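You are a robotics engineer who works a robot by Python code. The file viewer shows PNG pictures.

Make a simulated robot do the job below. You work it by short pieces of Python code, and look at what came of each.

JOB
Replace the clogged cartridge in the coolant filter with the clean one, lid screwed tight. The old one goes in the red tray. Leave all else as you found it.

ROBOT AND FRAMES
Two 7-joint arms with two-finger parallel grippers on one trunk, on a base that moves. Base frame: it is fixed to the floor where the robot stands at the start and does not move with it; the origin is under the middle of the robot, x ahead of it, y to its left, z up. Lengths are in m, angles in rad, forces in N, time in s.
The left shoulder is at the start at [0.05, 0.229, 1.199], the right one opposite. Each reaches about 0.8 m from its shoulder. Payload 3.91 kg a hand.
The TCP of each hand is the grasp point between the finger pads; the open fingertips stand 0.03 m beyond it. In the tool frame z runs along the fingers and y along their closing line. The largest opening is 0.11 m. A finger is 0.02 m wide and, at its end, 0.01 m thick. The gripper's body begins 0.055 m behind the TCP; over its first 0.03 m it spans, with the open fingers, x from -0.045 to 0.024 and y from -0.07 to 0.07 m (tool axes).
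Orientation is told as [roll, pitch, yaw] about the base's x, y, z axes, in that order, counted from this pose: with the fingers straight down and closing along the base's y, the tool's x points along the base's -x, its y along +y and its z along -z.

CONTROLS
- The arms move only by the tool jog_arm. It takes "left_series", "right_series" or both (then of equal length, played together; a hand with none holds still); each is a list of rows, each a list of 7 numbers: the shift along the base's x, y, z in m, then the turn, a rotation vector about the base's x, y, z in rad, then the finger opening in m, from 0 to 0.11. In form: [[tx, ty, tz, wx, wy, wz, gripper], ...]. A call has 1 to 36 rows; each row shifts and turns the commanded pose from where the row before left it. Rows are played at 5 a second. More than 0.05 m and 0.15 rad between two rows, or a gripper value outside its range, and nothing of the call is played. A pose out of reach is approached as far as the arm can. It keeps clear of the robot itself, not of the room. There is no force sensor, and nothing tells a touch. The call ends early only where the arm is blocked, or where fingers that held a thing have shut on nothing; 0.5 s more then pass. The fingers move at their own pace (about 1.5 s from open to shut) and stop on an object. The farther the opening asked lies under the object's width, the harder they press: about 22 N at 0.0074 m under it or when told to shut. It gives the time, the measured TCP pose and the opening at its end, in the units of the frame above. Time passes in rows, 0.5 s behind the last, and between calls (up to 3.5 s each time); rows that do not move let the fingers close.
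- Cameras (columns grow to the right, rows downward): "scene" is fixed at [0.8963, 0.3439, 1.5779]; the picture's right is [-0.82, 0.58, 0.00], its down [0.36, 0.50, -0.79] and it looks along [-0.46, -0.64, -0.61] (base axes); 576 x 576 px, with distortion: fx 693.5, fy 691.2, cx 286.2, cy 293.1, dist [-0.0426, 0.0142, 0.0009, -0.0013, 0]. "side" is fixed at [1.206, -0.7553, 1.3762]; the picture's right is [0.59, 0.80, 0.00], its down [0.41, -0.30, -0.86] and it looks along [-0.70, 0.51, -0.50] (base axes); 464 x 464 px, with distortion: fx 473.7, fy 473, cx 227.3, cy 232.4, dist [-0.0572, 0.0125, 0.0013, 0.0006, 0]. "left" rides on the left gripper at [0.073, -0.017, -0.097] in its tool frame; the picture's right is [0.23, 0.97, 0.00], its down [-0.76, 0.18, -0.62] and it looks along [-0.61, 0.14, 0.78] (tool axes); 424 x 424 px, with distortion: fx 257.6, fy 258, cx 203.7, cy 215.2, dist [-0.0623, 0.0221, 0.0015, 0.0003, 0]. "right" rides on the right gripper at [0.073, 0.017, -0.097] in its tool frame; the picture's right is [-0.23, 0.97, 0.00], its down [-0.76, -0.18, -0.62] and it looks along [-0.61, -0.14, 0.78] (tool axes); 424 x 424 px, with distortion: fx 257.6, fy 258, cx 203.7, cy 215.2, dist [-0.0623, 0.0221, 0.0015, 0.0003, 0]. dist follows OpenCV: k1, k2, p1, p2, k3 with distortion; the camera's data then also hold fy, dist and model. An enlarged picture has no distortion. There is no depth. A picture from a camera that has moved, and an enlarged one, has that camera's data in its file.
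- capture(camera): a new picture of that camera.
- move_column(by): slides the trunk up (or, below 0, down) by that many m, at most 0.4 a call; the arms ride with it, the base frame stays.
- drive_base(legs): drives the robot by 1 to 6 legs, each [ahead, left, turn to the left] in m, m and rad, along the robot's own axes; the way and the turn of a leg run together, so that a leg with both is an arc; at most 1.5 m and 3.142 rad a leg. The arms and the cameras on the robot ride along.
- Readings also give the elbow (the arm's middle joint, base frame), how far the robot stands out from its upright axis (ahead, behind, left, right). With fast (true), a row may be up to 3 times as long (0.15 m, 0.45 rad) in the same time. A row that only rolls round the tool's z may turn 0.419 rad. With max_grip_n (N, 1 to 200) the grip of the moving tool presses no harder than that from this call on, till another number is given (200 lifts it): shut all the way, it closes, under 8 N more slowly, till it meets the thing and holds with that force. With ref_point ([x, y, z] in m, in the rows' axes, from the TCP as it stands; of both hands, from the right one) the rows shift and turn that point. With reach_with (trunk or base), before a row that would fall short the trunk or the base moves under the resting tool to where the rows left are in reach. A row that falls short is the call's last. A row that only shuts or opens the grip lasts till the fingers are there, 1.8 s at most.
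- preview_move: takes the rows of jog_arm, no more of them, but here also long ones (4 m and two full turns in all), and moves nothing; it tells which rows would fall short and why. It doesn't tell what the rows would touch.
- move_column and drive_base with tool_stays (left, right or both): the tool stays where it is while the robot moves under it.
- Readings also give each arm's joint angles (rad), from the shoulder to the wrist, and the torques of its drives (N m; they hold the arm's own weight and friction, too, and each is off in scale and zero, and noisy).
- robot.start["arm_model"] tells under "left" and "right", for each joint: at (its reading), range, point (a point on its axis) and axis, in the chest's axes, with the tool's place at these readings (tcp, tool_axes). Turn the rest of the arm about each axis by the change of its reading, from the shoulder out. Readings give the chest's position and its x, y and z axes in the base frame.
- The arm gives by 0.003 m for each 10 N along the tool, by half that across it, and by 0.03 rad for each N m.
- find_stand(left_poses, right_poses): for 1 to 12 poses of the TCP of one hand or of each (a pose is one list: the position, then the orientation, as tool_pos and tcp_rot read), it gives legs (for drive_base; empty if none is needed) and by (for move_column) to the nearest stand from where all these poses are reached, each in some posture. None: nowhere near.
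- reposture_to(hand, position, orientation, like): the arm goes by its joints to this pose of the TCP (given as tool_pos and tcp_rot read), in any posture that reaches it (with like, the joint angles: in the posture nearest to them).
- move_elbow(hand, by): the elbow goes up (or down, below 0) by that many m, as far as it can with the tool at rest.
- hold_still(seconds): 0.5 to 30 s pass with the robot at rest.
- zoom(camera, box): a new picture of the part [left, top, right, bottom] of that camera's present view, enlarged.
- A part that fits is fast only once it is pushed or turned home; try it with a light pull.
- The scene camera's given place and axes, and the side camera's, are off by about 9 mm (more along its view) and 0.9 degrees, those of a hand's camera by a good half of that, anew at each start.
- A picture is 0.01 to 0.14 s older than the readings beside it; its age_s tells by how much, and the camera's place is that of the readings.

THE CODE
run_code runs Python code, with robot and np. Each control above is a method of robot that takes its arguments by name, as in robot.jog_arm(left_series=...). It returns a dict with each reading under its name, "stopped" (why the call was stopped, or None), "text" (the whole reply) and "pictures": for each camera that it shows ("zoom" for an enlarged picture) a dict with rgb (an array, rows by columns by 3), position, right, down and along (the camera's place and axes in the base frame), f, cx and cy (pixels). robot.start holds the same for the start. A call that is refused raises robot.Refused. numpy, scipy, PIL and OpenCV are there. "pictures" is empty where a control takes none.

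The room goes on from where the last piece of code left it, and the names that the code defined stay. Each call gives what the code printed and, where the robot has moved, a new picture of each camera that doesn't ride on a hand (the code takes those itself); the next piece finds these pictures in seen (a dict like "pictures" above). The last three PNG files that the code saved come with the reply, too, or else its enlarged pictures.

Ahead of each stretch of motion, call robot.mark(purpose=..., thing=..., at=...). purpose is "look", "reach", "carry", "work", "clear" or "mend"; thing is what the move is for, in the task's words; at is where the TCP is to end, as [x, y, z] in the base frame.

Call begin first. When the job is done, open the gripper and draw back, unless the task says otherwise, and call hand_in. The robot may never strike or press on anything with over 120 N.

Request:
begin()

```text
The code runs in /workdir/runs/start0.
t: 0.0
left_tool_pos: [0.4145, 0.0448, 1.1251]
left_tcp_rot: [-0.001, 0.001, -0.001]
left_width: 0.11
left_joint angles: [1.784, 0.396, -1.457, 1.738, -1.34, 1.728, -1.77]
left_joint torques: [9.85, -0.26, 5.43, -1.53, 0.03, -0.01, 0.02]
left_elbow: [0.3372, 0.3306, 1.2618]
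right_tool_pos: [0.3469, -0.308, 1.1518]
right_tcp_rot: [0.0, 0.002, -0.001]
right_width: 0.1101
right_joint angles: [1.578, 1.22, -1.063, 2.094, -1.292, 2.011, -2.203]
right_joint torques: [8.37, 0.35, 5.42, -1.47, -0.02, -0.03, -0.11]
right_elbow: [0.1729, -0.515, 1.212]
trunk travel left (down, up): [-0.419, 0.084]
robot x, y, heading: [-0.002, -0.0006, -0.001]
stands out: [0.459, 0.295, 0.387, 0.583]
chest position: [0.0005, 0.0014, 1.1992]
chest axes: [[1.0, 0.0, 0.0], [0.0, 1.0, 0.0], [0.0, 0.0, 1.0]]
at 0 s; pictures: scene, side
```

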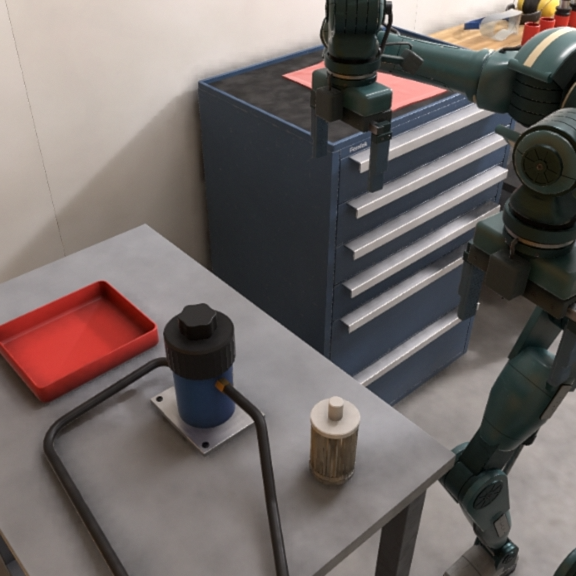

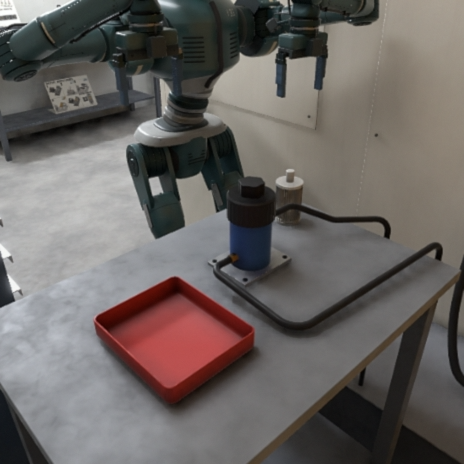

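```python
import numpy as np, cv2
from PIL import Image
print(robot.start.keys())
print(robot.start['text'])
print(robot.start['arm_model'])
for k,p in robot.start['pictures'].items():
    print(k,{a:b for a,b in p.items() if a!='rgb'})
z1=robot.zoom(camera='scene',box=[130,280,290,470]);z2=robot.zoom(camera='side',box=[190,160,320,295]);z3=robot.zoom(camera='scene',box=[280,380,390,500])
for i,z in enumerate([z1,z2,z3]):
    p=z['pictures']['zoom'];print(p['rgb'].shape,{a:b for a,b in p.items() if a!='rgb'})
    Image.fromarray(p['rgb']).save(f'z{i}.png')
```

```text
dict_keys(['stopped', 'text', 't', 'left_tool_pos', 'left_tcp_rot', 'left_width', 'left_joint angles', 'left_joint torques', 'left_elbow', 'right_tool_pos', 'right_tcp_rot', 'right_width', 'right_joint angles', 'right_joint torques', 'right_elbow', 'trunk travel left (down, up)', 'robot x, y, heading', 'stands out', 'chest position', 'chest axes', 'pictures', 'arm_model'])
t: 0.0
left_tool_pos: [0.4145, 0.0448, 1.1251]
left_tcp_rot: [-0.001, 0.001, -0.001]
left_width: 0.11
left_joint angles: [1.784, 0.396, -1.457, 1.738, -1.34, 1.728, -1.77]
left_joint torques: [9.85, -0.26, 5.43, -1.53, 0.03, -0.01, 0.02]
left_elbow: [0.3372, 0.3306, 1.2618]
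right_tool_pos: [0.3469, -0.308, 1.1518]
right_tcp_rot: [0.0, 0.002, -0.001]
right_width: 0.1101
right_joint angles: [1.578, 1.22, -1.063, 2.094, -1.292, 2.011, -2.203]
right_joint torques: [8.37, 0.35, 5.42, -1.47, -0.02, -0.03, -0.11]
right_elbow: [0.1729, -0.515, 1.212]
trunk travel left (down, up): [-0.419, 0.084]
robot x, y, heading: [-0.002, -0.0006, -0.001]
stands out: [0.459, 0.295, 0.387, 0.583]
chest position: [0.0005, 0.0014, 1.1992]
chest axes: [[1.0, 0.0, 0.0], [0.0, 1.0, 0.0], [0.0, 0.0, 1.0]]
{'left': {'at': [1.78425, 0.39584, -1.45665, 1.73765, -1.34111, 1.72857, -1.77011], 'range': [[-1.15192, 2.96706], [-0.40143, 2.56563], [-2.56563, 2.56563], [0.03491, 2.51327], [-2.86234, 2.86234], [-2.00713, 2.00713], [-3.00197, 3.00197]], 'point': [[0.05, 0.1646, 0.0], [0.05, 0.229, 0.0], [0.1339, 0.2649, 0.0182], [0.3365, 0.3302, 0.0645], [0.3743, 0.2418, 0.0841], [0.4142, 0.0444, 0.1162], [0.4141, 0.0443, 0.0612]], 'axis': [[0.0, -1.0, 0.0], [-0.2119, 0.0, 0.9773], [-0.9017, -0.3856, -0.1955], [0.2534, -0.1051, -0.9616], [-0.1955, 0.968, -0.1574], [0.9802, 0.198, -0.0001], [0.0, 0.0003, 1.0]], 'slides': [False, False, False, False, False, False, False], 'tcp': [0.4141, 0.0443, -0.0738], 'tool_axes': [[-1.0, 0.0, 0.0], [0.0, 1.0, -0.0003], [0.0, -0.0003, -1.0]]}, 'right': {'at': [1.57795, 1.21964, -1.06238, 2.09492, -1.29242, 2.00992, -2.20295], 'range': [[-1.15192, 2.96706], [-0.40143, 2.56563], [-2.56563, 2.56563], [0.03491, 2.51327], [-2.86234, 2.86234], [-2.00713, 2.00713], [-3.00197, 3.00197]], 'point': [[0.05, -0.1646, 0.0], [0.05, -0.229, 0.0], [0.082, -0.3163, 0.0002], [0.173, -0.5141, 0.0106], [0.2385, -0.4572, 0.0564], [0.3476, -0.3083, 0.1432], [0.3476, -0.3083, 0.0882]], 'axis': [[0.0, -1.0, 0.0], [0.0072, 0.0, -1.0], [0.344, -0.939, 0.0025], [-0.4634,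 -0.1675, 0.8702], [0.5349, 0.73, 0.4253], [-0.8066, 0.591, 0.0], [0.0001, 0.0001, -1.0]], 'slides': [False, False, False, False, False, False, False], 'tcp': [0.3476, -0.3083, -0.0468], 'tool_axes': [[-1.0, 0.0002, -0.0001], [0.0002, 1.0, 0.0001], [0.0001, 0.0001, -1.0]]}}
scene {'position': array([0.8963, 0.3439, 1.5779]), 'right': array([-0.8152,  0.5791,  0.    ]), 'down': array([ 0.3558,  0.5009, -0.789 ]), 'along': array([-0.4569, -0.6432, -0.6144]), 'f': 693.5, 'cx': 286.2, 'cy': 293.1, 'fy': 691.2, 'dist': array([-0.0426,  0.0142,  0.0009, -0.0013,  0.    ]), 'model': 'radial', 'age_s': 0.026}
right {'position': array([ 0.2759, -0.2918,  1.249 ]), 'right': array([ 2.280e-01,  9.737e-01, -7.000e-04]), 'down': array([ 0.7617, -0.1779,  0.6231]), 'along': array([ 0.6066, -0.1425, -0.7822]), 'f': 257.6, 'cx': 203.7, 'cy': 215.2, 'fy': 258.0, 'dist': array([-0.0623,  0.0221,  0.0015,  0.0003,  0.    ]), 'model': 'radial', 'age_s': 0.037}
left {'position': array([0.3421, 0.0271, 1.223 ]), 'right': array([-2.273e-01,  9.739e-01, -2.000e-04]), 'down': array([0.7618, 0.178 , 0.6228]), 'along': array([ 0.6066,  0.1413, -0.7824]), 'f': 257.6, 'cx': 203.7, 'cy': 215.2, 'fy': 258.0, 'dist': array([-0.0623,  0.0221,  0.0015,  0.0003,  0.    ]), 'model': 'radial', 'age_s': 0.025}
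side {'position': array([ 1.206 , -0.7553,  1.3762]), 'right': array([0.5936, 0.8047, 0.    ]), 'down': array([ 0.4055, -0.2991, -0.8638]), 'along': array([-0.6951,  0.5128, -0.5038]), 'f': 473.7, 'cx': 227.3, 'cy': 232.4, 'fy': 473.0, 'dist': array([-0.0572,  0.0125,  0.0013,  0.0006,  0.    ]), 'model': 'radial', 'age_s': 0.019}
(576, 576, 3) {'position': array([0.8963, 0.3439, 1.5779]), 'right': array([-0.8152,  0.5791,  0.    ]), 'down': array([ 0.3558,  0.5009, -0.789 ]), 'along': array([-0.4569, -0.6432, -0.6144]), 'f': 2088.5, 'cx': 518.1, 'cy': 39.6, 'age_s': 0.026}
(464, 464, 3) {'position': array([ 1.206 , -0.7553,  1.3762]), 'right': array([0.5936, 0.8047, 0.    ]), 'down': array([ 0.4055, -0.2991, -0.8638]), 'along': array([-0.6951,  0.5128, -0.5038]), 'f': 1620.1, 'cx': 136.8, 'cy': 249.0, 'age_s': 0.019}
(576, 576, 3) {'position': array([0.8963, 0.3439, 1.5779]), 'right': array([-0.8152,  0.5791,  0.    ]), 'down': array([ 0.3558,  0.5009, -0.789 ]), 'along': array([-0.4569, -0.6432, -0.6144]), 'f': 3295.0, 'cx': 54.5, 'cy': -414.5, 'age_s': 0.026}
at 0 s; pictures: z0.png, z1.png, z2.png
```

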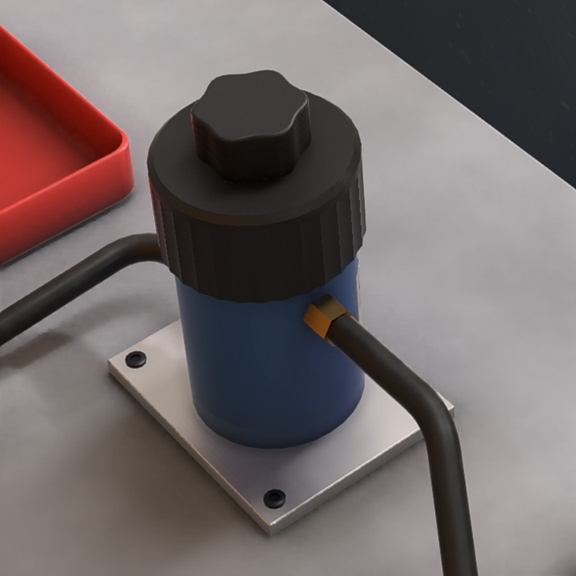

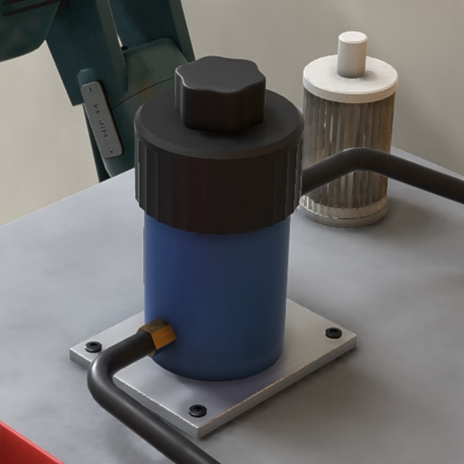

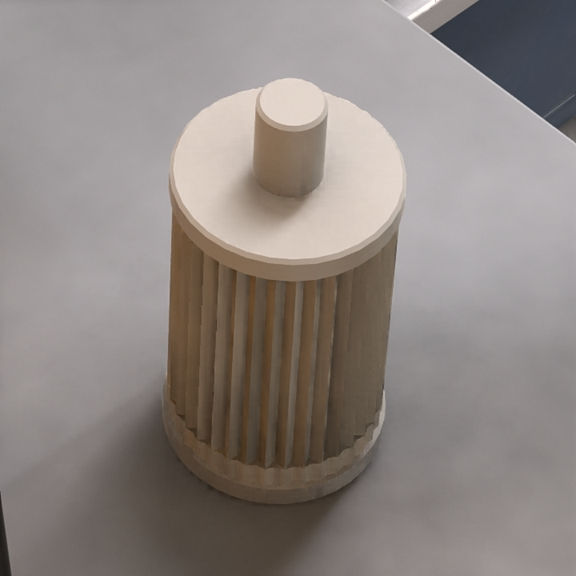

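```python
def ray(p,u,v):
    if 'dist' in p and p.get('dist') is not None:
        K=np.array([[p['f'],0,p['cx']],[0,p.get('fy',p['f']),p['cy']],[0,0,1.]])
        x,y=cv2.undistortPoints(np.array([[[u,v]]],float),K,np.array(p['dist'],float))[0,0]
    else:
        x=(u-p['cx'])/p['f'];y=(v-p['cy'])/p.get('fy',p['f'])
    d=np.array(p['right'])*x+np.array(p['down'])*y+np.array(p['along'])
    return np.array(p['position'],float),d/np.linalg.norm(d)
def proj(p,X):
    X=np.atleast_2d(X)-np.array(p['position'])
    c=np.stack([X@p['right'],X@p['down'],X@p['along']],1)
    K=np.array([[p['f'],0,p['cx']],[0,p.get('fy',p['f']),p['cy']],[0,0,1.]])
    d=np.array(p['dist'],float) if p.get('dist') is not None else np.zeros(5)
    return cv2.projectPoints(c,np.zeros(3),np.zeros(3),K,d)[0][:,0]
def tri(*rays):
    A=np.zeros((3,3));b=np.zeros(3)
    for o,d in rays:
        M=np.eye(3)-np.outer(d,d);A+=M;b+=M@o
    X=np.linalg.solve(A,b)
    return X,[float(np.linalg.norm(np.cross(X-o,d))) for o,d in rays]
def onz(r,z):
    o,d=r;return o+d*(z-o[2])/d[2]
def sv(p,name,s=1):
    im=Image.fromarray(p['rgb'])
    if s!=1: im=im.resize((int(im.width*s),int(im.height*s)),Image.LANCZOS)
    im.save(name)
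np.set_printoptions(precision=4,suppress=True)
L0=robot.capture(camera='left')['pictures']['left'];R0=robot.capture(camera='right')['pictures']['right']
sv(L0,'l0.png',2);sv(R0,'r0.png',2)
Z1=z1['pictures']['zoom'];Z2=z2['pictures']['zoom'];Z3=z3['pictures']['zoom']
print('knob top',tri(ray(Z1,250,104),ray(Z2,220,73)))
print('stem top',tri(ray(Z3,292,102),ray(Z2,352,36)))
print('bolt',tri(ray(Z1,135,359),ray(Z2,198,410)))
print('bolt',tri(ray(Z1,274,497),ray(Z2,333,332)))
print('corner',tri(ray(Z1,108,361),ray(Z2,198,429)))
print('corner',tri(ray(Z1,272,524),ray(Z2,356,335)))
```

```text
knob top (array([ 0.6042, -0.2581,  1.0292]), [0.0010683699865684355, 0.001068369986568531])
stem top (array([ 0.5219, -0.0818,  0.9773]), [0.00017768052301951585, 0.00017768052301945627])
bolt (array([ 0.6527, -0.3082,  0.8633]), [0.0023760240048693996, 0.0023760240048694495])
bolt (array([ 0.6411, -0.1995,  0.8646]), [0.0018797675433529666, 0.0018797675433529757])
corner (array([ 0.6629, -0.3166,  0.8607]), [0.002684527905893423, 0.0026845279058933615])
corner (array([ 0.6487, -0.1886,  0.8625]), [0.0021329369831293, 0.0021329369831294127])
at 0 s; pictures: l0.png, r0.png
```

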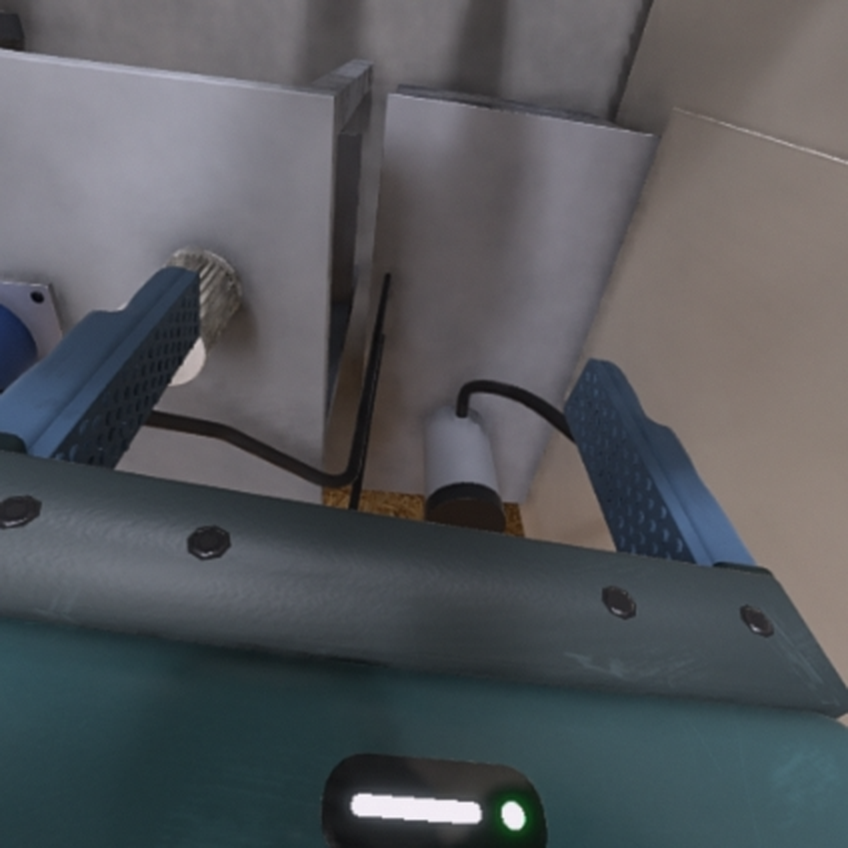

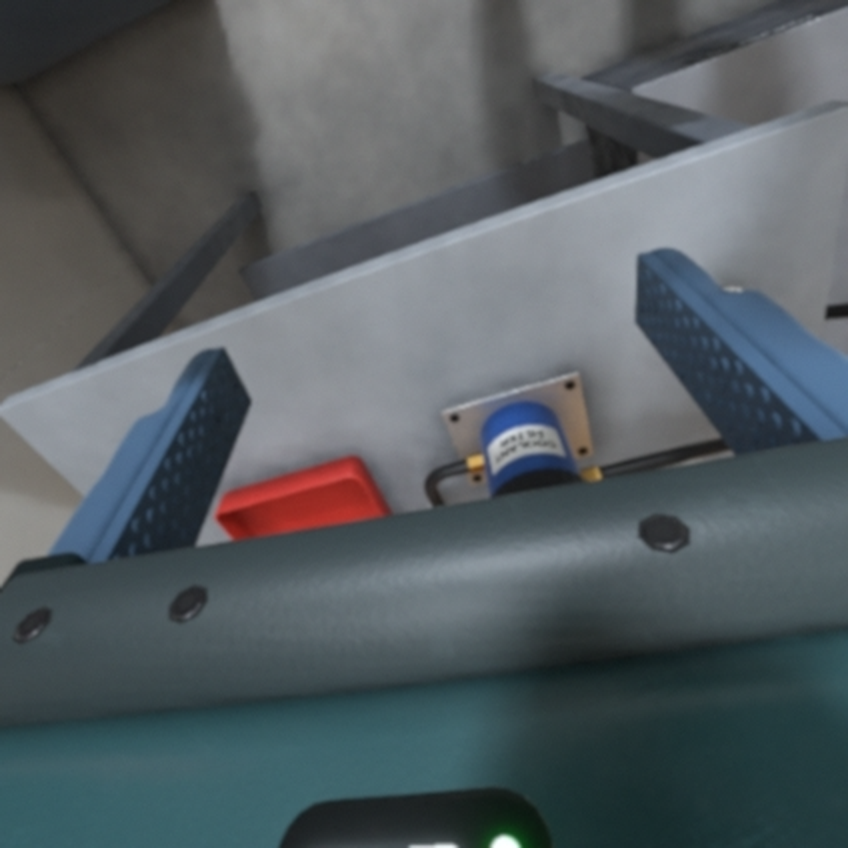

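```python
def zm(cam,box,name=None,s=2):
    p=robot.zoom(camera=cam,box=[int(b) for b in box])['pictures']['zoom']
    if name: sv(p,name,s)
    return p
ZR1=zm('right',[205,170,315,280],'a.png')
ZL1=zm('left',[150,130,310,290],'b.png')
ZS=zm('side',[300,170,464,400],'c.png')
```

```text
at 0 s; pictures: a.png, b.png, c.png
```

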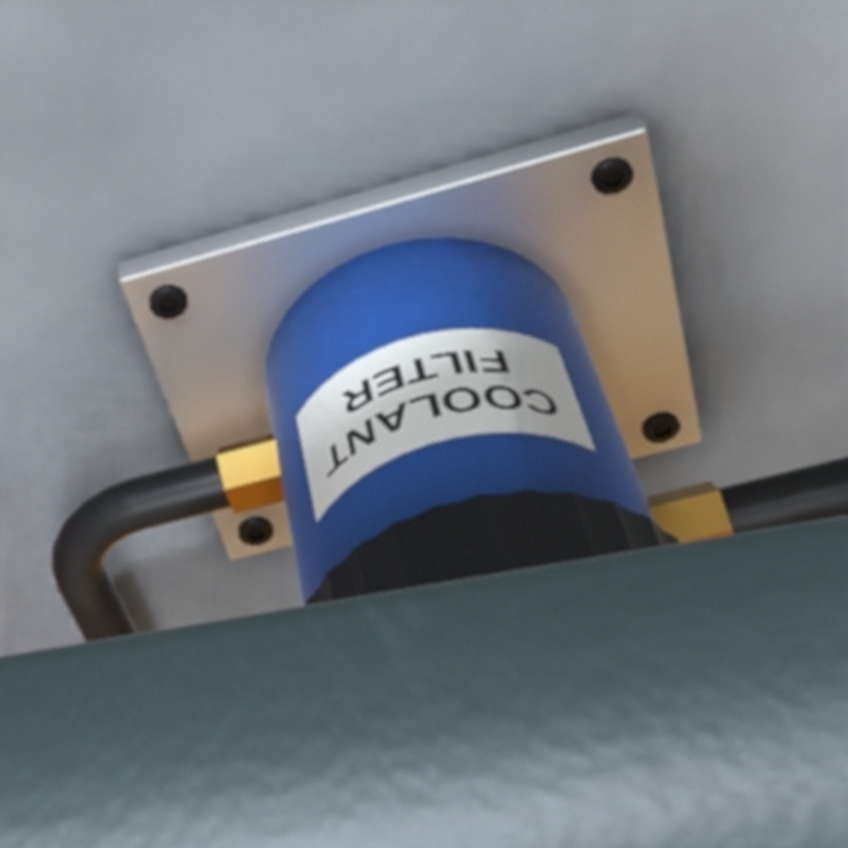

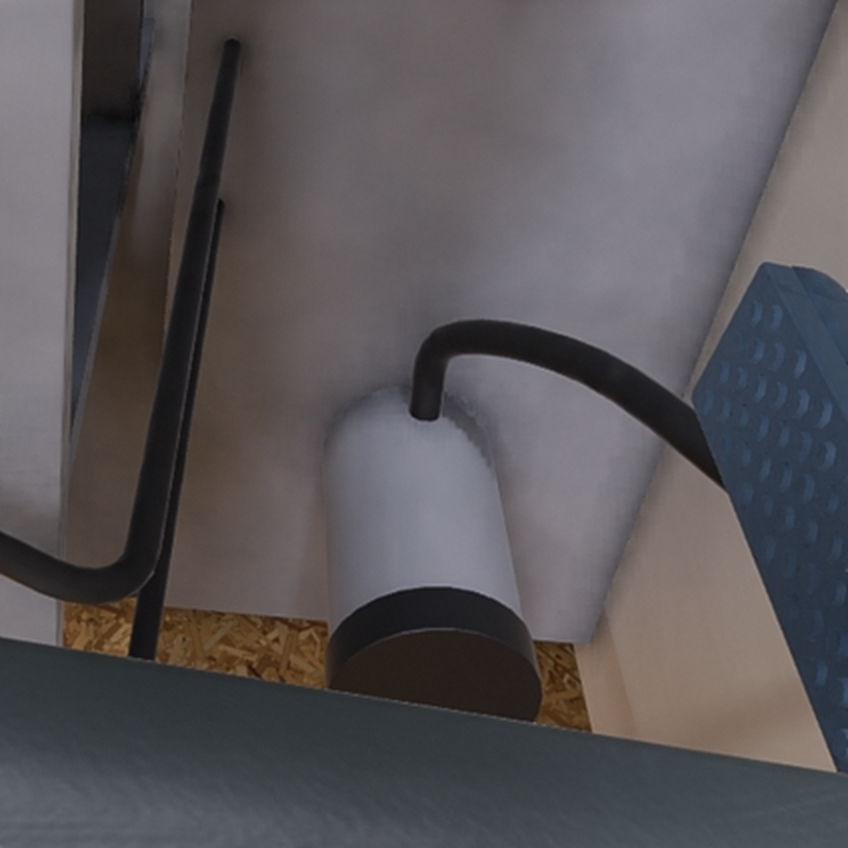

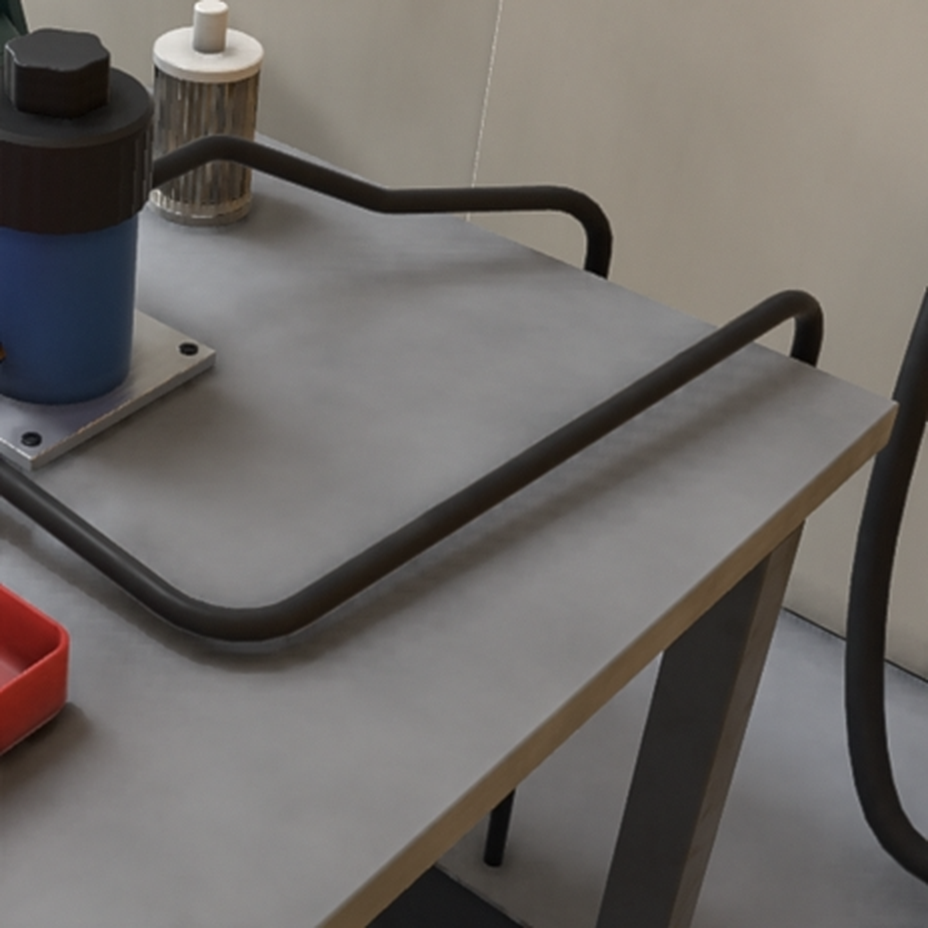

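```python
ZA=zm('scene',[295,90,405,200],'a.png',1.5)
ZB=zm('side',[260,30,340,110],'b.png')
ZC=zm('side',[100,25,190,115],'c.png')
```

```text
at 0 s; pictures: a.png, b.png, c.png
```

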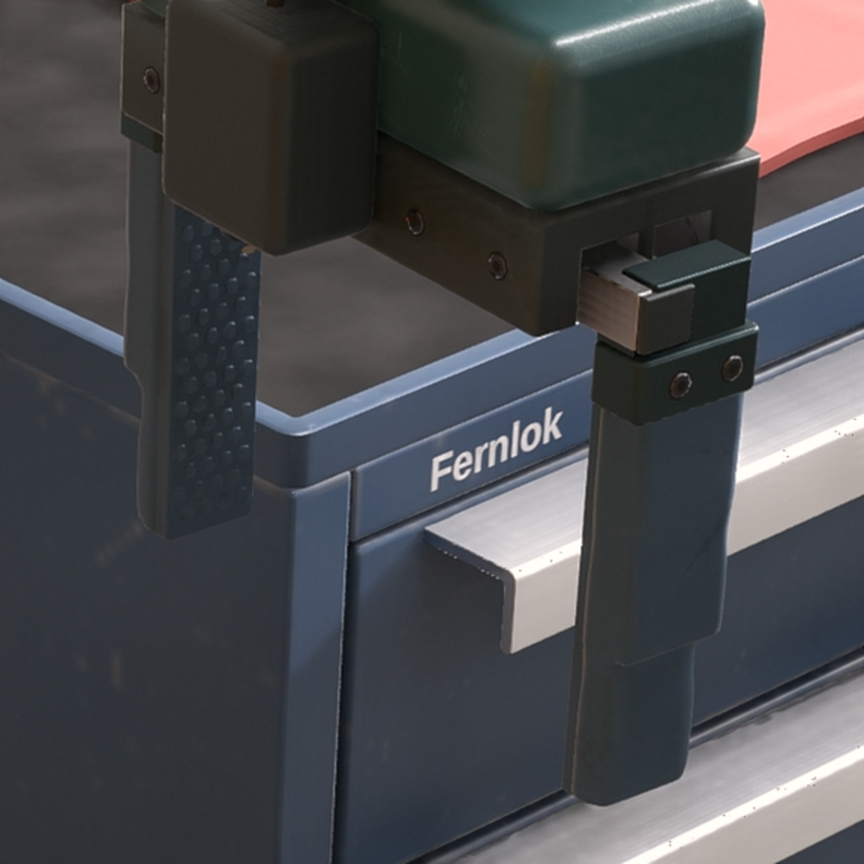

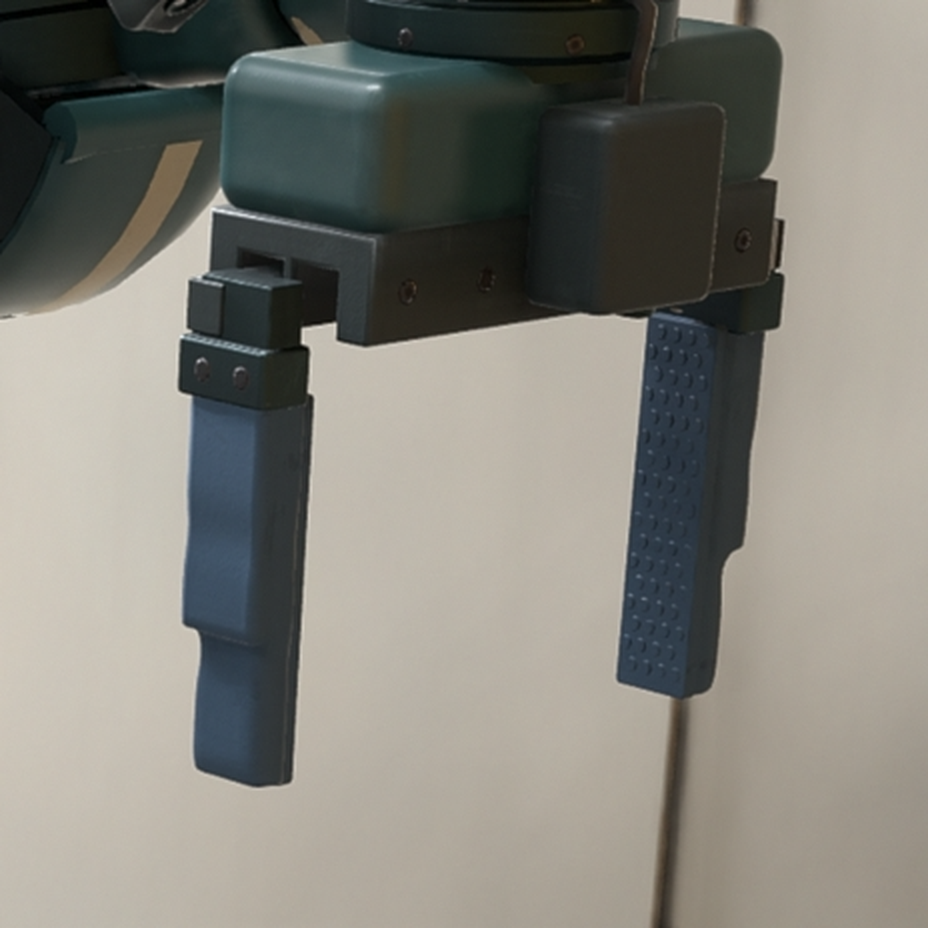

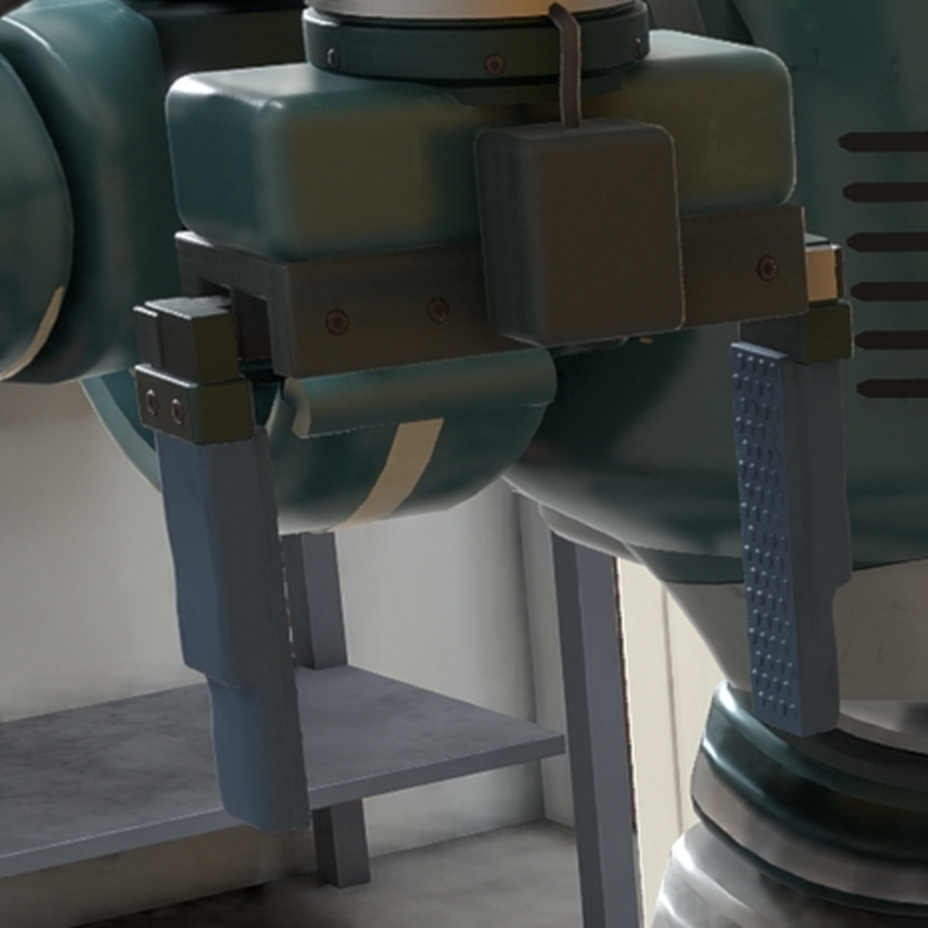

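```python
def tile(ps,name,s=1,cols=2):
    ims=[Image.fromarray(p['rgb']).resize((int(p['rgb'].shape[1]*s),int(p['rgb'].shape[0]*s)),Image.LANCZOS) for p in ps]
    w=max(i.width for i in ims);h=max(i.height for i in ims)
    W=Image.new('RGB',(w*cols,h*((len(ims)+cols-1)//cols)))
    for k,i in enumerate(ims): W.paste(i,((k%cols)*w,(k//cols)*h))
    W.save(name);print(name,w,h)
ZL2=zm('left',[0,100,130,230],'a.png')
ZL3=zm('left',[260,165,331,236]);ZL4=zm('left',[130,15,201,86])
ZR2=zm('right',[75,155,146,226]);ZR3=zm('right',[295,110,366,181])
tile([ZL3,ZL4,ZR2,ZR3],'b.png')
ZR4=zm('right',[0,130,200,330],'c.png',2.5)
```

```text
b.png 424 424
at 0 s; pictures: a.png, b.png, c.png
```

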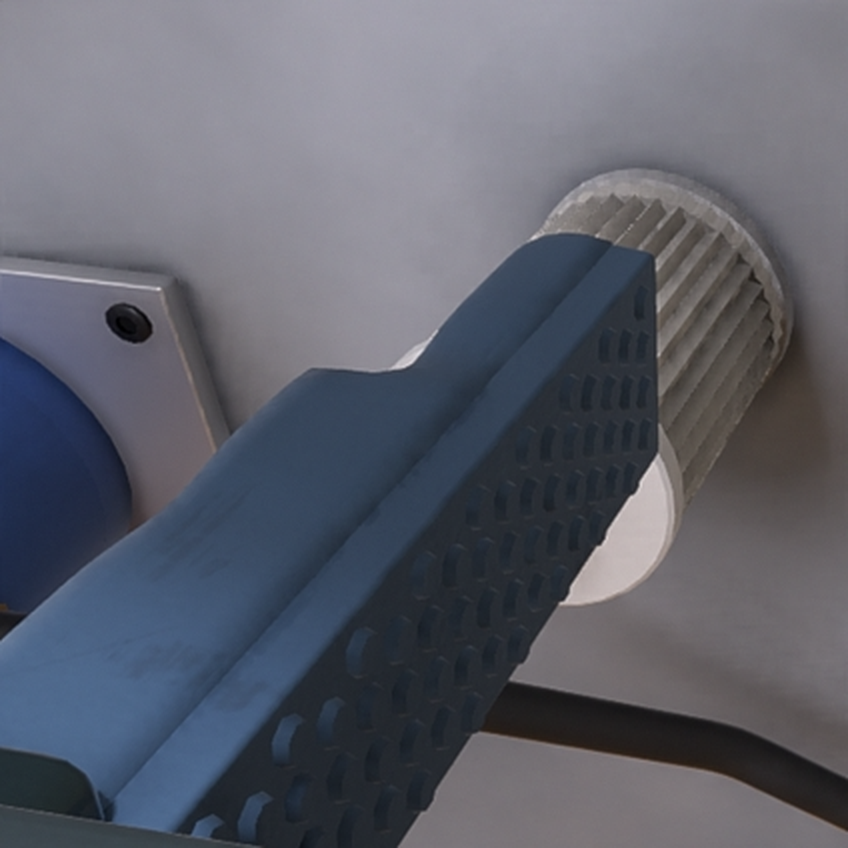

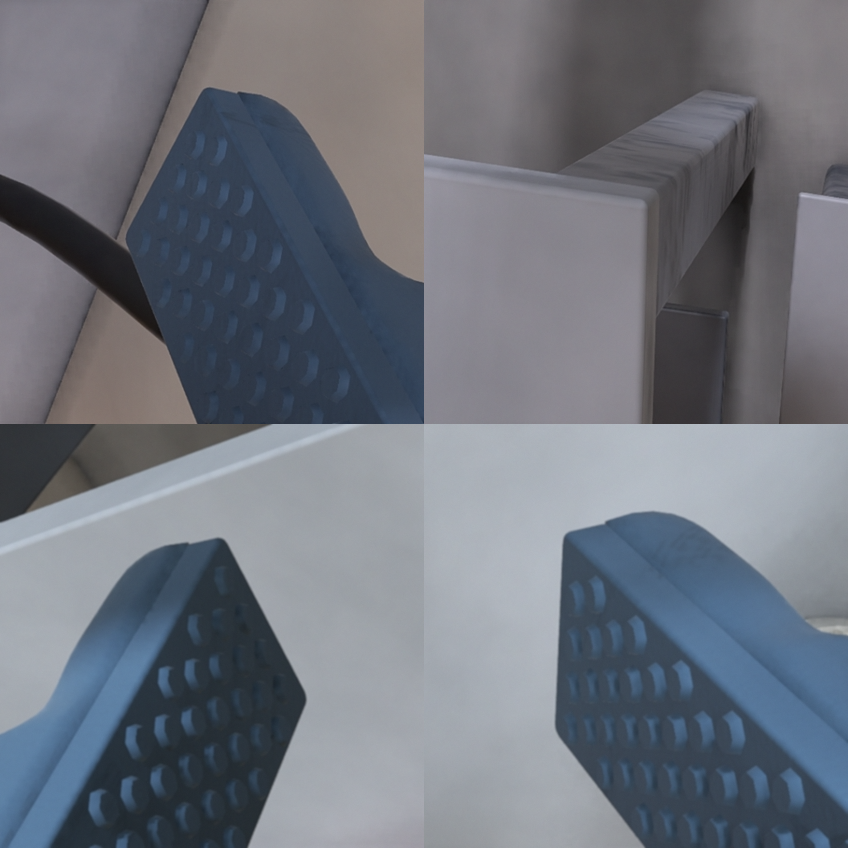

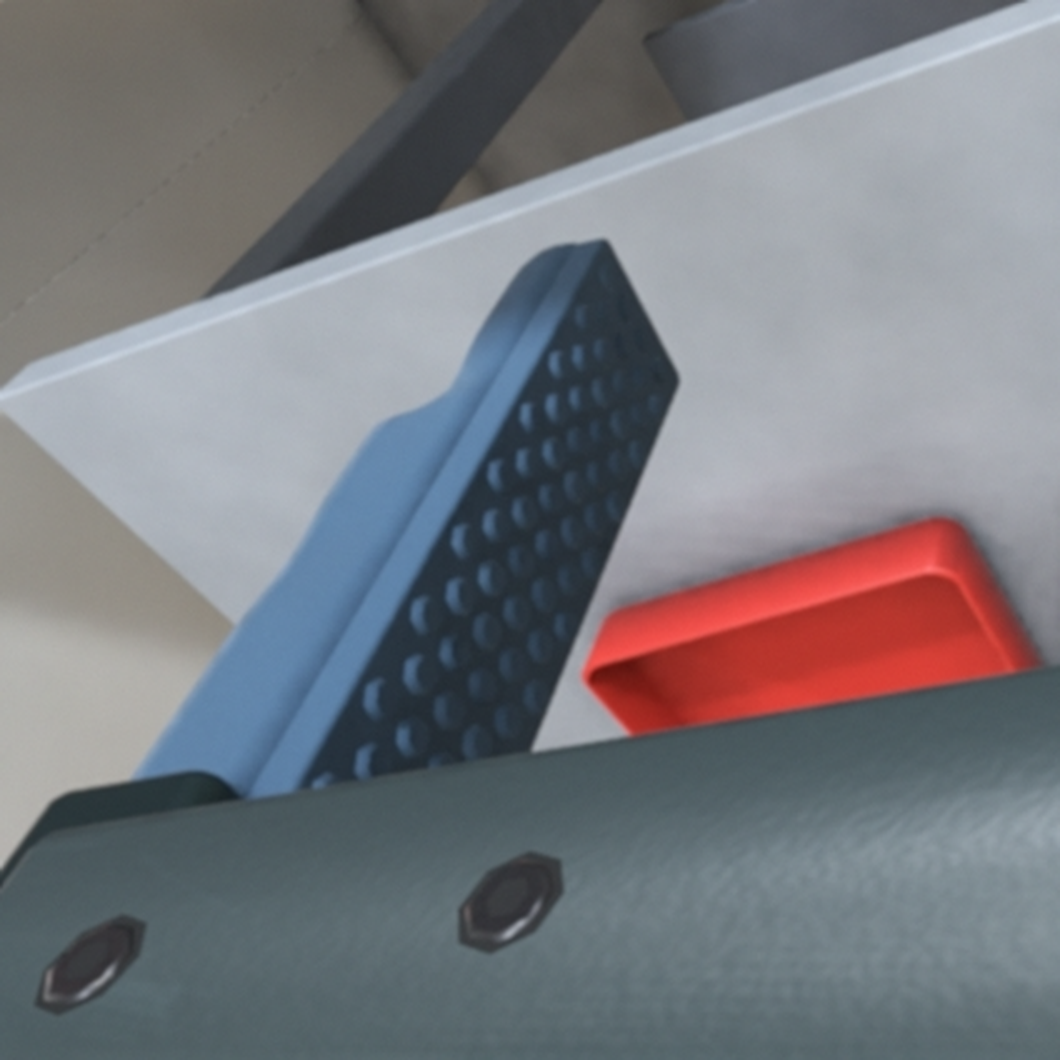

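```python
ZS1=zm('scene',[0,210,200,410],'a.png',1.5)
ZS2=zm('side',[85,250,265,430],'b.png',2)
ZS3=zm('scene',[400,400,576,576],'c.png',1.5)
```

```text
at 0 s; pictures: a.png, b.png, c.png
```

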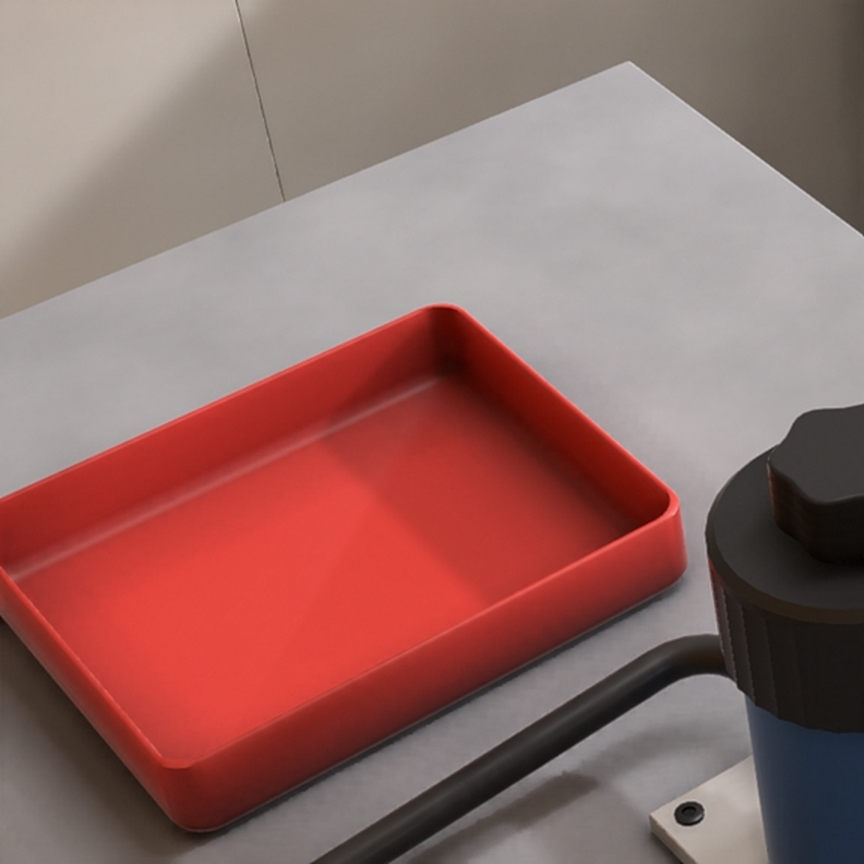

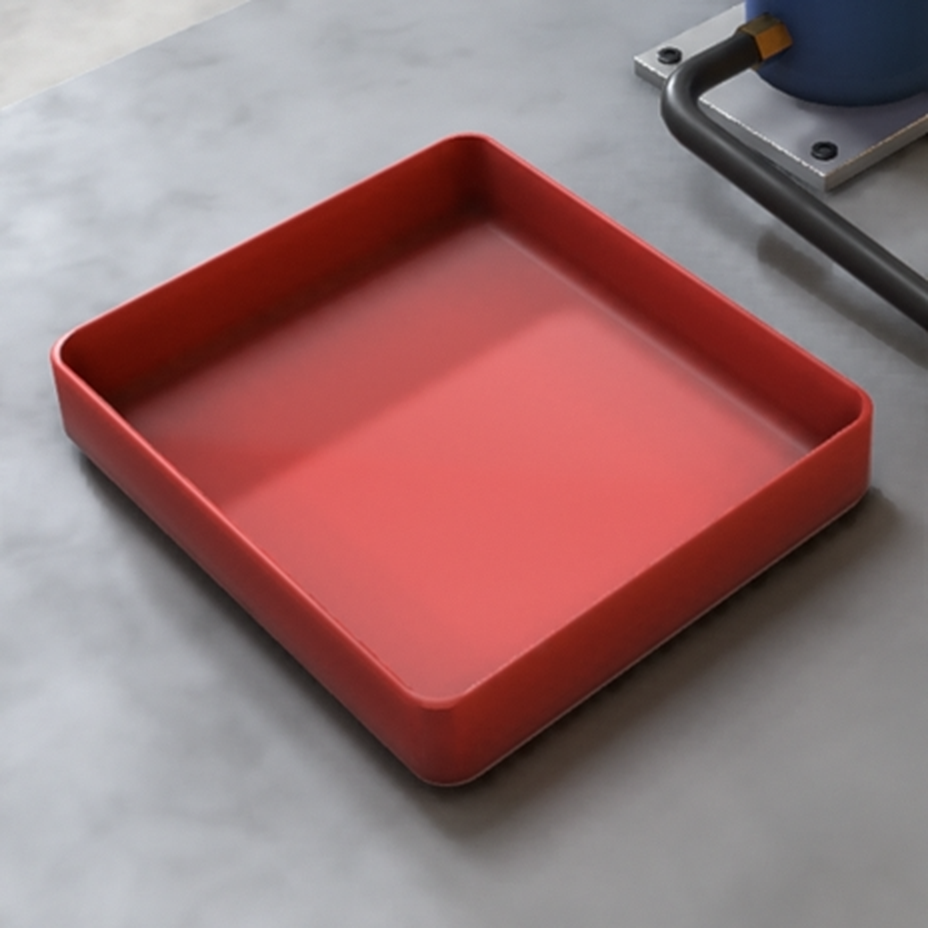

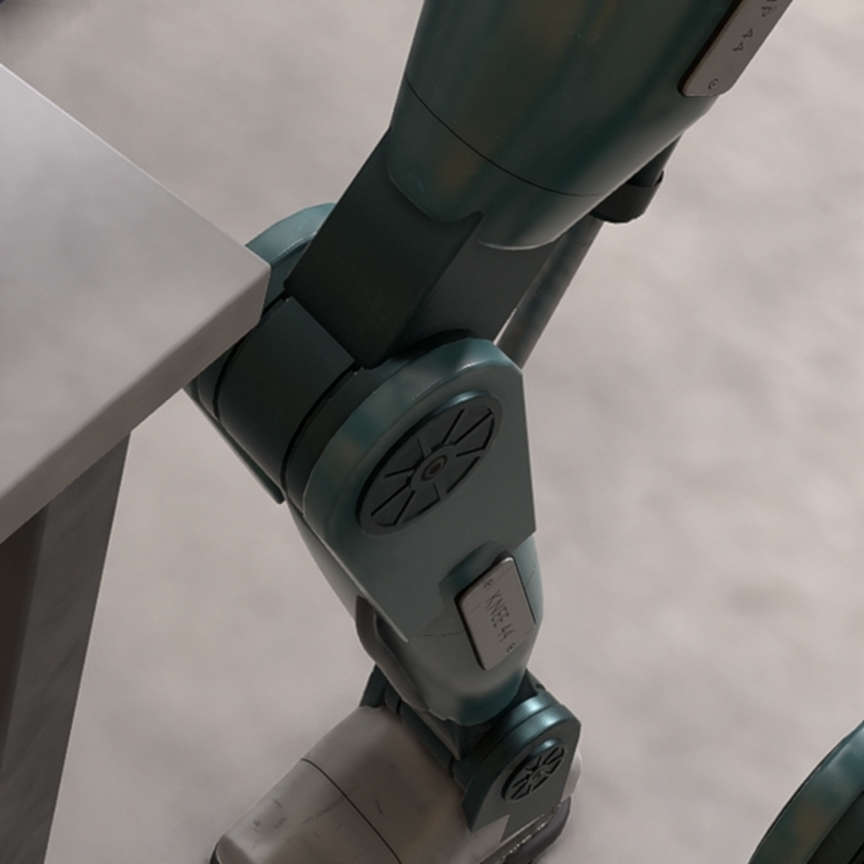

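```python
from scipy.spatial.transform import Rotation as Rot
from scipy.optimize import least_squares
R0T=np.diag([-1.,1,-1])
def pose(st,h):
    return np.array(st[h+'_tool_pos'],float),Rot.from_euler('xyz',st[h+'_tcp_rot']).as_matrix()@R0T
def t2w(st,h,v):
    p,R=pose(st,h);return p+R@np.array(v,float)
CAMS=['scene','side','left','right']
COR={c:np.zeros(6) for c in CAMS}
def cor(p,c,C=None):
    d=(COR if C is None else C)[c]
    R=np.stack([p['right'],p['down'],p['along']],1)
    U,_,Vt=np.linalg.svd(R);R=U@Vt
    q=dict(p);q['position']=np.array(p['position'])+R@d[:3]
    R2=R@Rot.from_rotvec(d[3:]).as_matrix()
    q['right'],q['down'],q['along']=R2.T
    return q
def uv(U,V,s): return np.array([(U+.5)/s-.5,(V+.5)/s-.5])
S0=robot.start
OBS=[] # cam,pic,uv,target,sigma(m)
def ob(c,p,U,V,s,t,sig=0.0006): OBS.append((c,p,uv(U,V,s),t,sig))
def tip(st,h,sx,sy): return ('tip',st,h,sx,sy)
def scr(st,h,k,sg): return ('scr',st,h,k,sg)
ob('scene',ZA,167,540,1.5,tip(S0,'right',-1,-1));ob('scene',ZA,251,512,1.5,tip(S0,'right',1,-1));ob('scene',ZA,564,790,1.5,tip(S0,'right',-1,1),.001)
ob('scene',ZA,151,79,1.5,scr(S0,'right',0,-1));ob('scene',ZA,415,221,1.5,scr(S0,'right',1,1));ob('scene',ZA,498,265,1.5,scr(S0,'right',0,1))
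ob('side',ZC,337,321,2,scr(S0,'right',0,-1));ob('side',ZC,437,309,2,scr(S0,'right',1,-1));ob('side',ZC,767,268,2,scr(S0,'right',0,1))
ob('side',ZB,407,291,2,scr(S0,'left',0,-1));ob('side',ZB,487,279,2,scr(S0,'left',1,-1));ob('side',ZB,743,240,2,scr(S0,'left',0,1))
ob('side',ZB,617,682,2,tip(S0,'left',1,1));ob('side',ZB,683,699,2,tip(S0,'left',-1,1));ob('side',ZB,292,783,2,tip(S0,'left',-1,-1))
ob('side',ZC,752,718,2,tip(S0,'right',1,1));ob('side',ZC,803,737,2,tip(S0,'right',-1,1));ob('side',ZC,309,828,2,tip(S0,'right',-1,-1))
ob('left',ZL2,654,253,2,tip(S0,'left',1,-1),.0003);ob('left',ZL2,658,454,2,tip(S0,'left',-1,-1),.0003)
ob('left',ZL3,205,86,1,tip(S0,'left',1,1),.0003);ob('left',ZL3,125,239,1,tip(S0,'left',-1,1),.0003)
ob('right',ZR2,223,536-424,1,tip(S0,'right',1,-1),.0003);ob('right',ZR2,307,699-424,1,tip(S0,'right',-1,-1),.0003)
ob('right',ZR3,563-424,533-424,1,tip(S0,'right',1,1),.0003);ob('right',ZR3,555-424,733-424,1,tip(S0,'right',-1,1),.0003)
# bolts
ob('scene',Z1,135,358,1,'bFR');ob('scene',Z1,274,497,1,'bFL');ob('scene',ZS1,689,812,1.5,'bFR')
ob('side',Z2,198,409,1,'bFR');ob('side',Z2,333,331,1,'bFL');ob('side',Z2,93,345,1,'bNR')
ob('right',ZR1,168,302,2,'bNR');ob('right',ZR1,612,176,2,'bNL');ob('right',ZR1,661,427,2,'bFL');ob('right',ZR1,255,531,2,'bFR')
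ob('left',ZL2,127,324,2,'bNL')
ob('scene',Z1,108,361,1,'pFR');ob('scene',Z1,272,525,1,'pFL');ob('scene',Z1,454,405,1,'pNL')
ob('side',Z2,198,429,1,'pFR');ob('side',Z2,357,335,1,'pFL');ob('side',Z2,69,348,1,'pNR')
ob('right',ZR1,119,280,2,'pNR');ob('right',ZR1,646,129,2,'pNL');ob('right',ZR1,702,441,2,'pFL');ob('right',ZR1,230,561,2,'pFR')
ob('left',ZL2,161,288,2,'pNL')
ob('scene',ZS1,629,61,1.5,'tNR',.002);ob('right',ZR4,-6,403,2.5,'tNR',.002)
ob('scene',ZS3,270,264,1.5,'tNL',.0015);ob('left',ZL4,648-424,200,1,'tNL',.0015)
ob('scene',Z1,250,104,1,'knob');ob('side',Z2,220,73,1,'knob')
ob('scene',Z3,292,102,1,'stem');ob('side',Z2,352.5,36.5,1,'stem')
def bundle(verbose=True):
    global COR,PT,GP
    names=sorted({o[3] for o in OBS if isinstance(o[3],str)})
    init=[tri(*[ray(cor(o[1],o[0]),*o[2]) for o in OBS if isinstance(o[3],str) and o[3]==n])[0] for n in names]
    g0=np.array([0.01,0.0,0.03,-0.022,0.055,0.035,-0.068])
    x0=np.concatenate([np.concatenate([COR[c] for c in CAMS]),g0,np.ravel(init)])
    def unpack(x):
        return {c:x[6*i:6*i+6] for i,c in enumerate(CAMS)},x[24:31],dict(zip(names,x[31:].reshape(-1,3)))
    def res(x,det=False):
        C,g,P=unpack(x);r=[];D=[]
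        for c,p,u,t,sig in OBS:
            if isinstance(t,str): X=P[t]
            elif t[0]=='tip': X=t2w(t[1],t[2],[t[3]*g[0],t[4]*(t[1][t[2]+'_width']/2+g[1]),g[2]])
            else: X=t2w(t[1],t[2],[g[3],t[4]*g[4+t[3]],g[6]])
            q=cor(p,c,C);dist=(X-q['position'])@q['along']
            e=(proj(q,X)[0]-u)*dist/p['f'];r+=list(e/sig);D.append((c,t if isinstance(t,str) else (t[0],)+t[2:],np.round(e*1000,1)))
        for c in CAMS:
            k=1 if c in('scene','side') else .55
            r+=list(C[c][:3]/(np.array([.005,.005,.008])*k))+list(C[c][3:]/(.009*k))
        r+=list((g-g0)/np.array([.0005,.0005,.0005,.02,.02,.02,.02]))
        for pre in 'bpt':
            zs=np.array([P[n][2] for n in names if n[0]==pre and len(n)==3]);r+=list((zs-zs.mean())/(.0003 if pre!='t' else .001))
        return D if det else np.array(r)
    s=least_squares(res,x0,x_scale=0.001,loss='soft_l1')
    COR,GP,PT=unpack(s.x)
    cov=np.linalg.inv(s.jac.T@s.jac);sd=np.sqrt(np.diag(cov))[31:].reshape(-1,3)
    print('cost',s.cost,'g',GP)
    for c in CAMS: print(c,COR[c])
    for n,d in zip(names,sd): print(n,PT[n],d)
    for d in res(s.x,True):
        if verbose and np.abs(d[2]).max()>0.6: print(d)
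bundle()
```

```text
cost 11.640657133947563 g [ 0.0098  0.0008  0.03   -0.0229  0.0461  0.0252 -0.0644]
scene [-0.0027  0.0032 -0.0034 -0.0024 -0.0094 -0.0028]
side [-0.0015  0.0032 -0.0022 -0.0057  0.0029  0.0059]
left [ 0.0038  0.0023 -0.0016 -0.0034  0.0007 -0.0053]
right [-0.005   0.0037  0.0044 -0.0017  0.0001  0.0062]
bFL [ 0.6503 -0.2038  0.859 ] [0.0011 0.001  0.0011]
bFR [ 0.6628 -0.3132  0.859 ] [0.0011 0.0009 0.0011]
bNL [ 0.5664 -0.2132  0.859 ] [0.001  0.0009 0.0011]
bNR [ 0.5786 -0.3224  0.859 ] [0.0011 0.0008 0.0011]
knob [ 0.6142 -0.2631  1.0245] [0.001  0.0009 0.001 ]
pFL [ 0.6588 -0.1928  0.8569] [0.0011 0.001  0.0011]
pFR [ 0.6737 -0.3217  0.8568] [0.0011 0.001  0.0011]
pNL [ 0.556  -0.2046  0.8569] [0.0009 0.0009 0.0011]
pNR [ 0.5704 -0.3332  0.8569] [0.0011 0.0008 0.0011]
stem [ 0.5308 -0.0859  0.9709] [0.0009 0.0009 0.001 ]
tNL [ 0.3855 -0.0072  0.8486] [0.0014 0.0014 0.0023]
tNR [ 0.4703 -0.7611  0.8488] [0.0019 0.0036 0.0024]
('right', 'tNR', array([ 0.2, -0.7]))
at 0 s; pictures: none, as the robot has not moved
```

```python
def rect(p,c,center,z,half,n=600,gam=1.0,grid=0.01):
    q=cor(p,c);a=np.linspace(half,-half,n)
    X,Y=np.meshgrid(a,a,indexing='ij')
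    P=np.stack([X.ravel()+center[0],Y.ravel()+center[1],np.full(n*n,z)],1)
    m=proj(q,P).reshape(n,n,2).astype(np.float32)
    im=cv2.remap(p['rgb'],m[...,0],m[...,1],cv2.INTER_CUBIC)
    im=(255*(im/255.)**gam).astype(np.uint8)
    for r in np.arange(grid,half,grid): cv2.circle(im,(n//2,n//2),int(round(r/half*n/2)),(0,255,0),1)
    cv2.drawMarker(im,(n//2,n//2),(255,0,0),cv2.MARKER_CROSS,14)
    return {'rgb':im}
F=np.array([0.6145,-0.2632])
K1=zm('scene',[150,290,250,390]);K2=zm('side',[212,160,292,240])
tile([rect(K1,'scene',F,1.0245,.04,500,.6),rect(K2,'side',F,1.0245,.04,500,.6)],'a.png')
def circ(p,c,specs,s=2,gam=1.0):
    q=cor(p,c);im=cv2.resize(p['rgb'],None,fx=s,fy=s,interpolation=cv2.INTER_CUBIC);im=(255*(im/255.)**gam).astype(np.uint8)
    t=np.linspace(0,2*np.pi,72,endpoint=False)
    for (x,y,z,r) in specs:
        m=proj(q,np.stack([x+r*np.cos(t),y+r*np.sin(t),z+0*t],1))
        for u in m: cv2.circle(im,tuple(np.round((u+.5)*s-.5).astype(int).tolist()),1,(0,255,0),-1)
    return {'rgb':im}
Cn=np.array([0.5308,-0.0859])
def zfront(p,c,u,v,ctr,r):
    o,d=ray(cor(p,c),u,v);e=o[:2]-ctr;a=d[:2]@d[:2];b=2*e@d[:2];cc=e@e-r*r
    t=(-b-np.sqrt(b*b-4*a*cc))/2/a;return (o+t*d)[2]
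def rad(p,c,u,v,ctr):
    o,d=ray(cor(p,c),u,v);e=ctr-o[:2];dd=d[:2]/np.linalg.norm(d[:2]);return e[0]*dd[1]-e[1]*dd[0]
print('lid r',rad(Z2,'side',134,135,F),rad(Z2,'side',304,135,F),'body r',rad(Z2,'side',144,260,F),rad(Z2,'side',288,260,F))
print('lid bottom',zfront(Z2,'side',215,234,F,.044),zfront(Z1,'scene',260,301,F,.044),'lid top edge',zfront(Z2,'side',215,159,F,.044))
print('knob bottom',zfront(Z2,'side',228,133,F,.023))
print('cart r',rad(Z3,'scene',169,175,Cn),rad(Z3,'scene',406,185,Cn),'stem r',rad(Z3,'scene',254,140,Cn),rad(Z3,'scene',327,140,Cn))
print('stem bottom',zfront(Z3,'scene',288,196,Cn,.009),zfront(Z2,'side',350,77,Cn,.009),'cart bottom',zfront(Z3,'scene',272,504,Cn,.03),zfront(Z2,'side',345,226,Cn,.03))
for n,a,b in [('NL',(677,497),(474,134)),('NR',(447,305),(54,350)),('FL',(172,767),(871,403))]:
    print(n,tri(ray(cor(ZS1,'scene'),*uv(*a,1.5)),ray(cor(ZS2,'side'),*uv(*b,2))))
print('FR',onz(ray(cor(ZS2,'side'),*uv(438,707,2)),.884))
```

```text
a.png 500 500
lid r 0.04494099747859953 -0.04509176603976467 body r 0.03972882352887114 -0.040053617827220556
lid bottom 0.953316453497554 0.9539644006162007 lid top edge 0.9970661025262062
knob bottom 1.0011658307802198
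cart r 0.030048383674831147 -0.029932114341912675 stem r 0.008921709657242594 -0.009327414307876147
stem bottom 0.9464445274089344 0.9471453610059183 cart bottom 0.8492487903439825 0.8508006123360338
NL (array([ 0.6079, -0.4273,  0.8855]), [0.002107397661595325, 0.0021073976615953024])
NR (array([ 0.6264, -0.5879,  0.8827]), [7.420516077647697e-05, 7.42051607766408e-05])
FL (array([ 0.7986, -0.4039,  0.8848]), [0.0007530056728218164, 0.0007530056728219264])
FR [ 0.8182 -0.5649  0.884 ]
at 0 s; pictures: a.png
```

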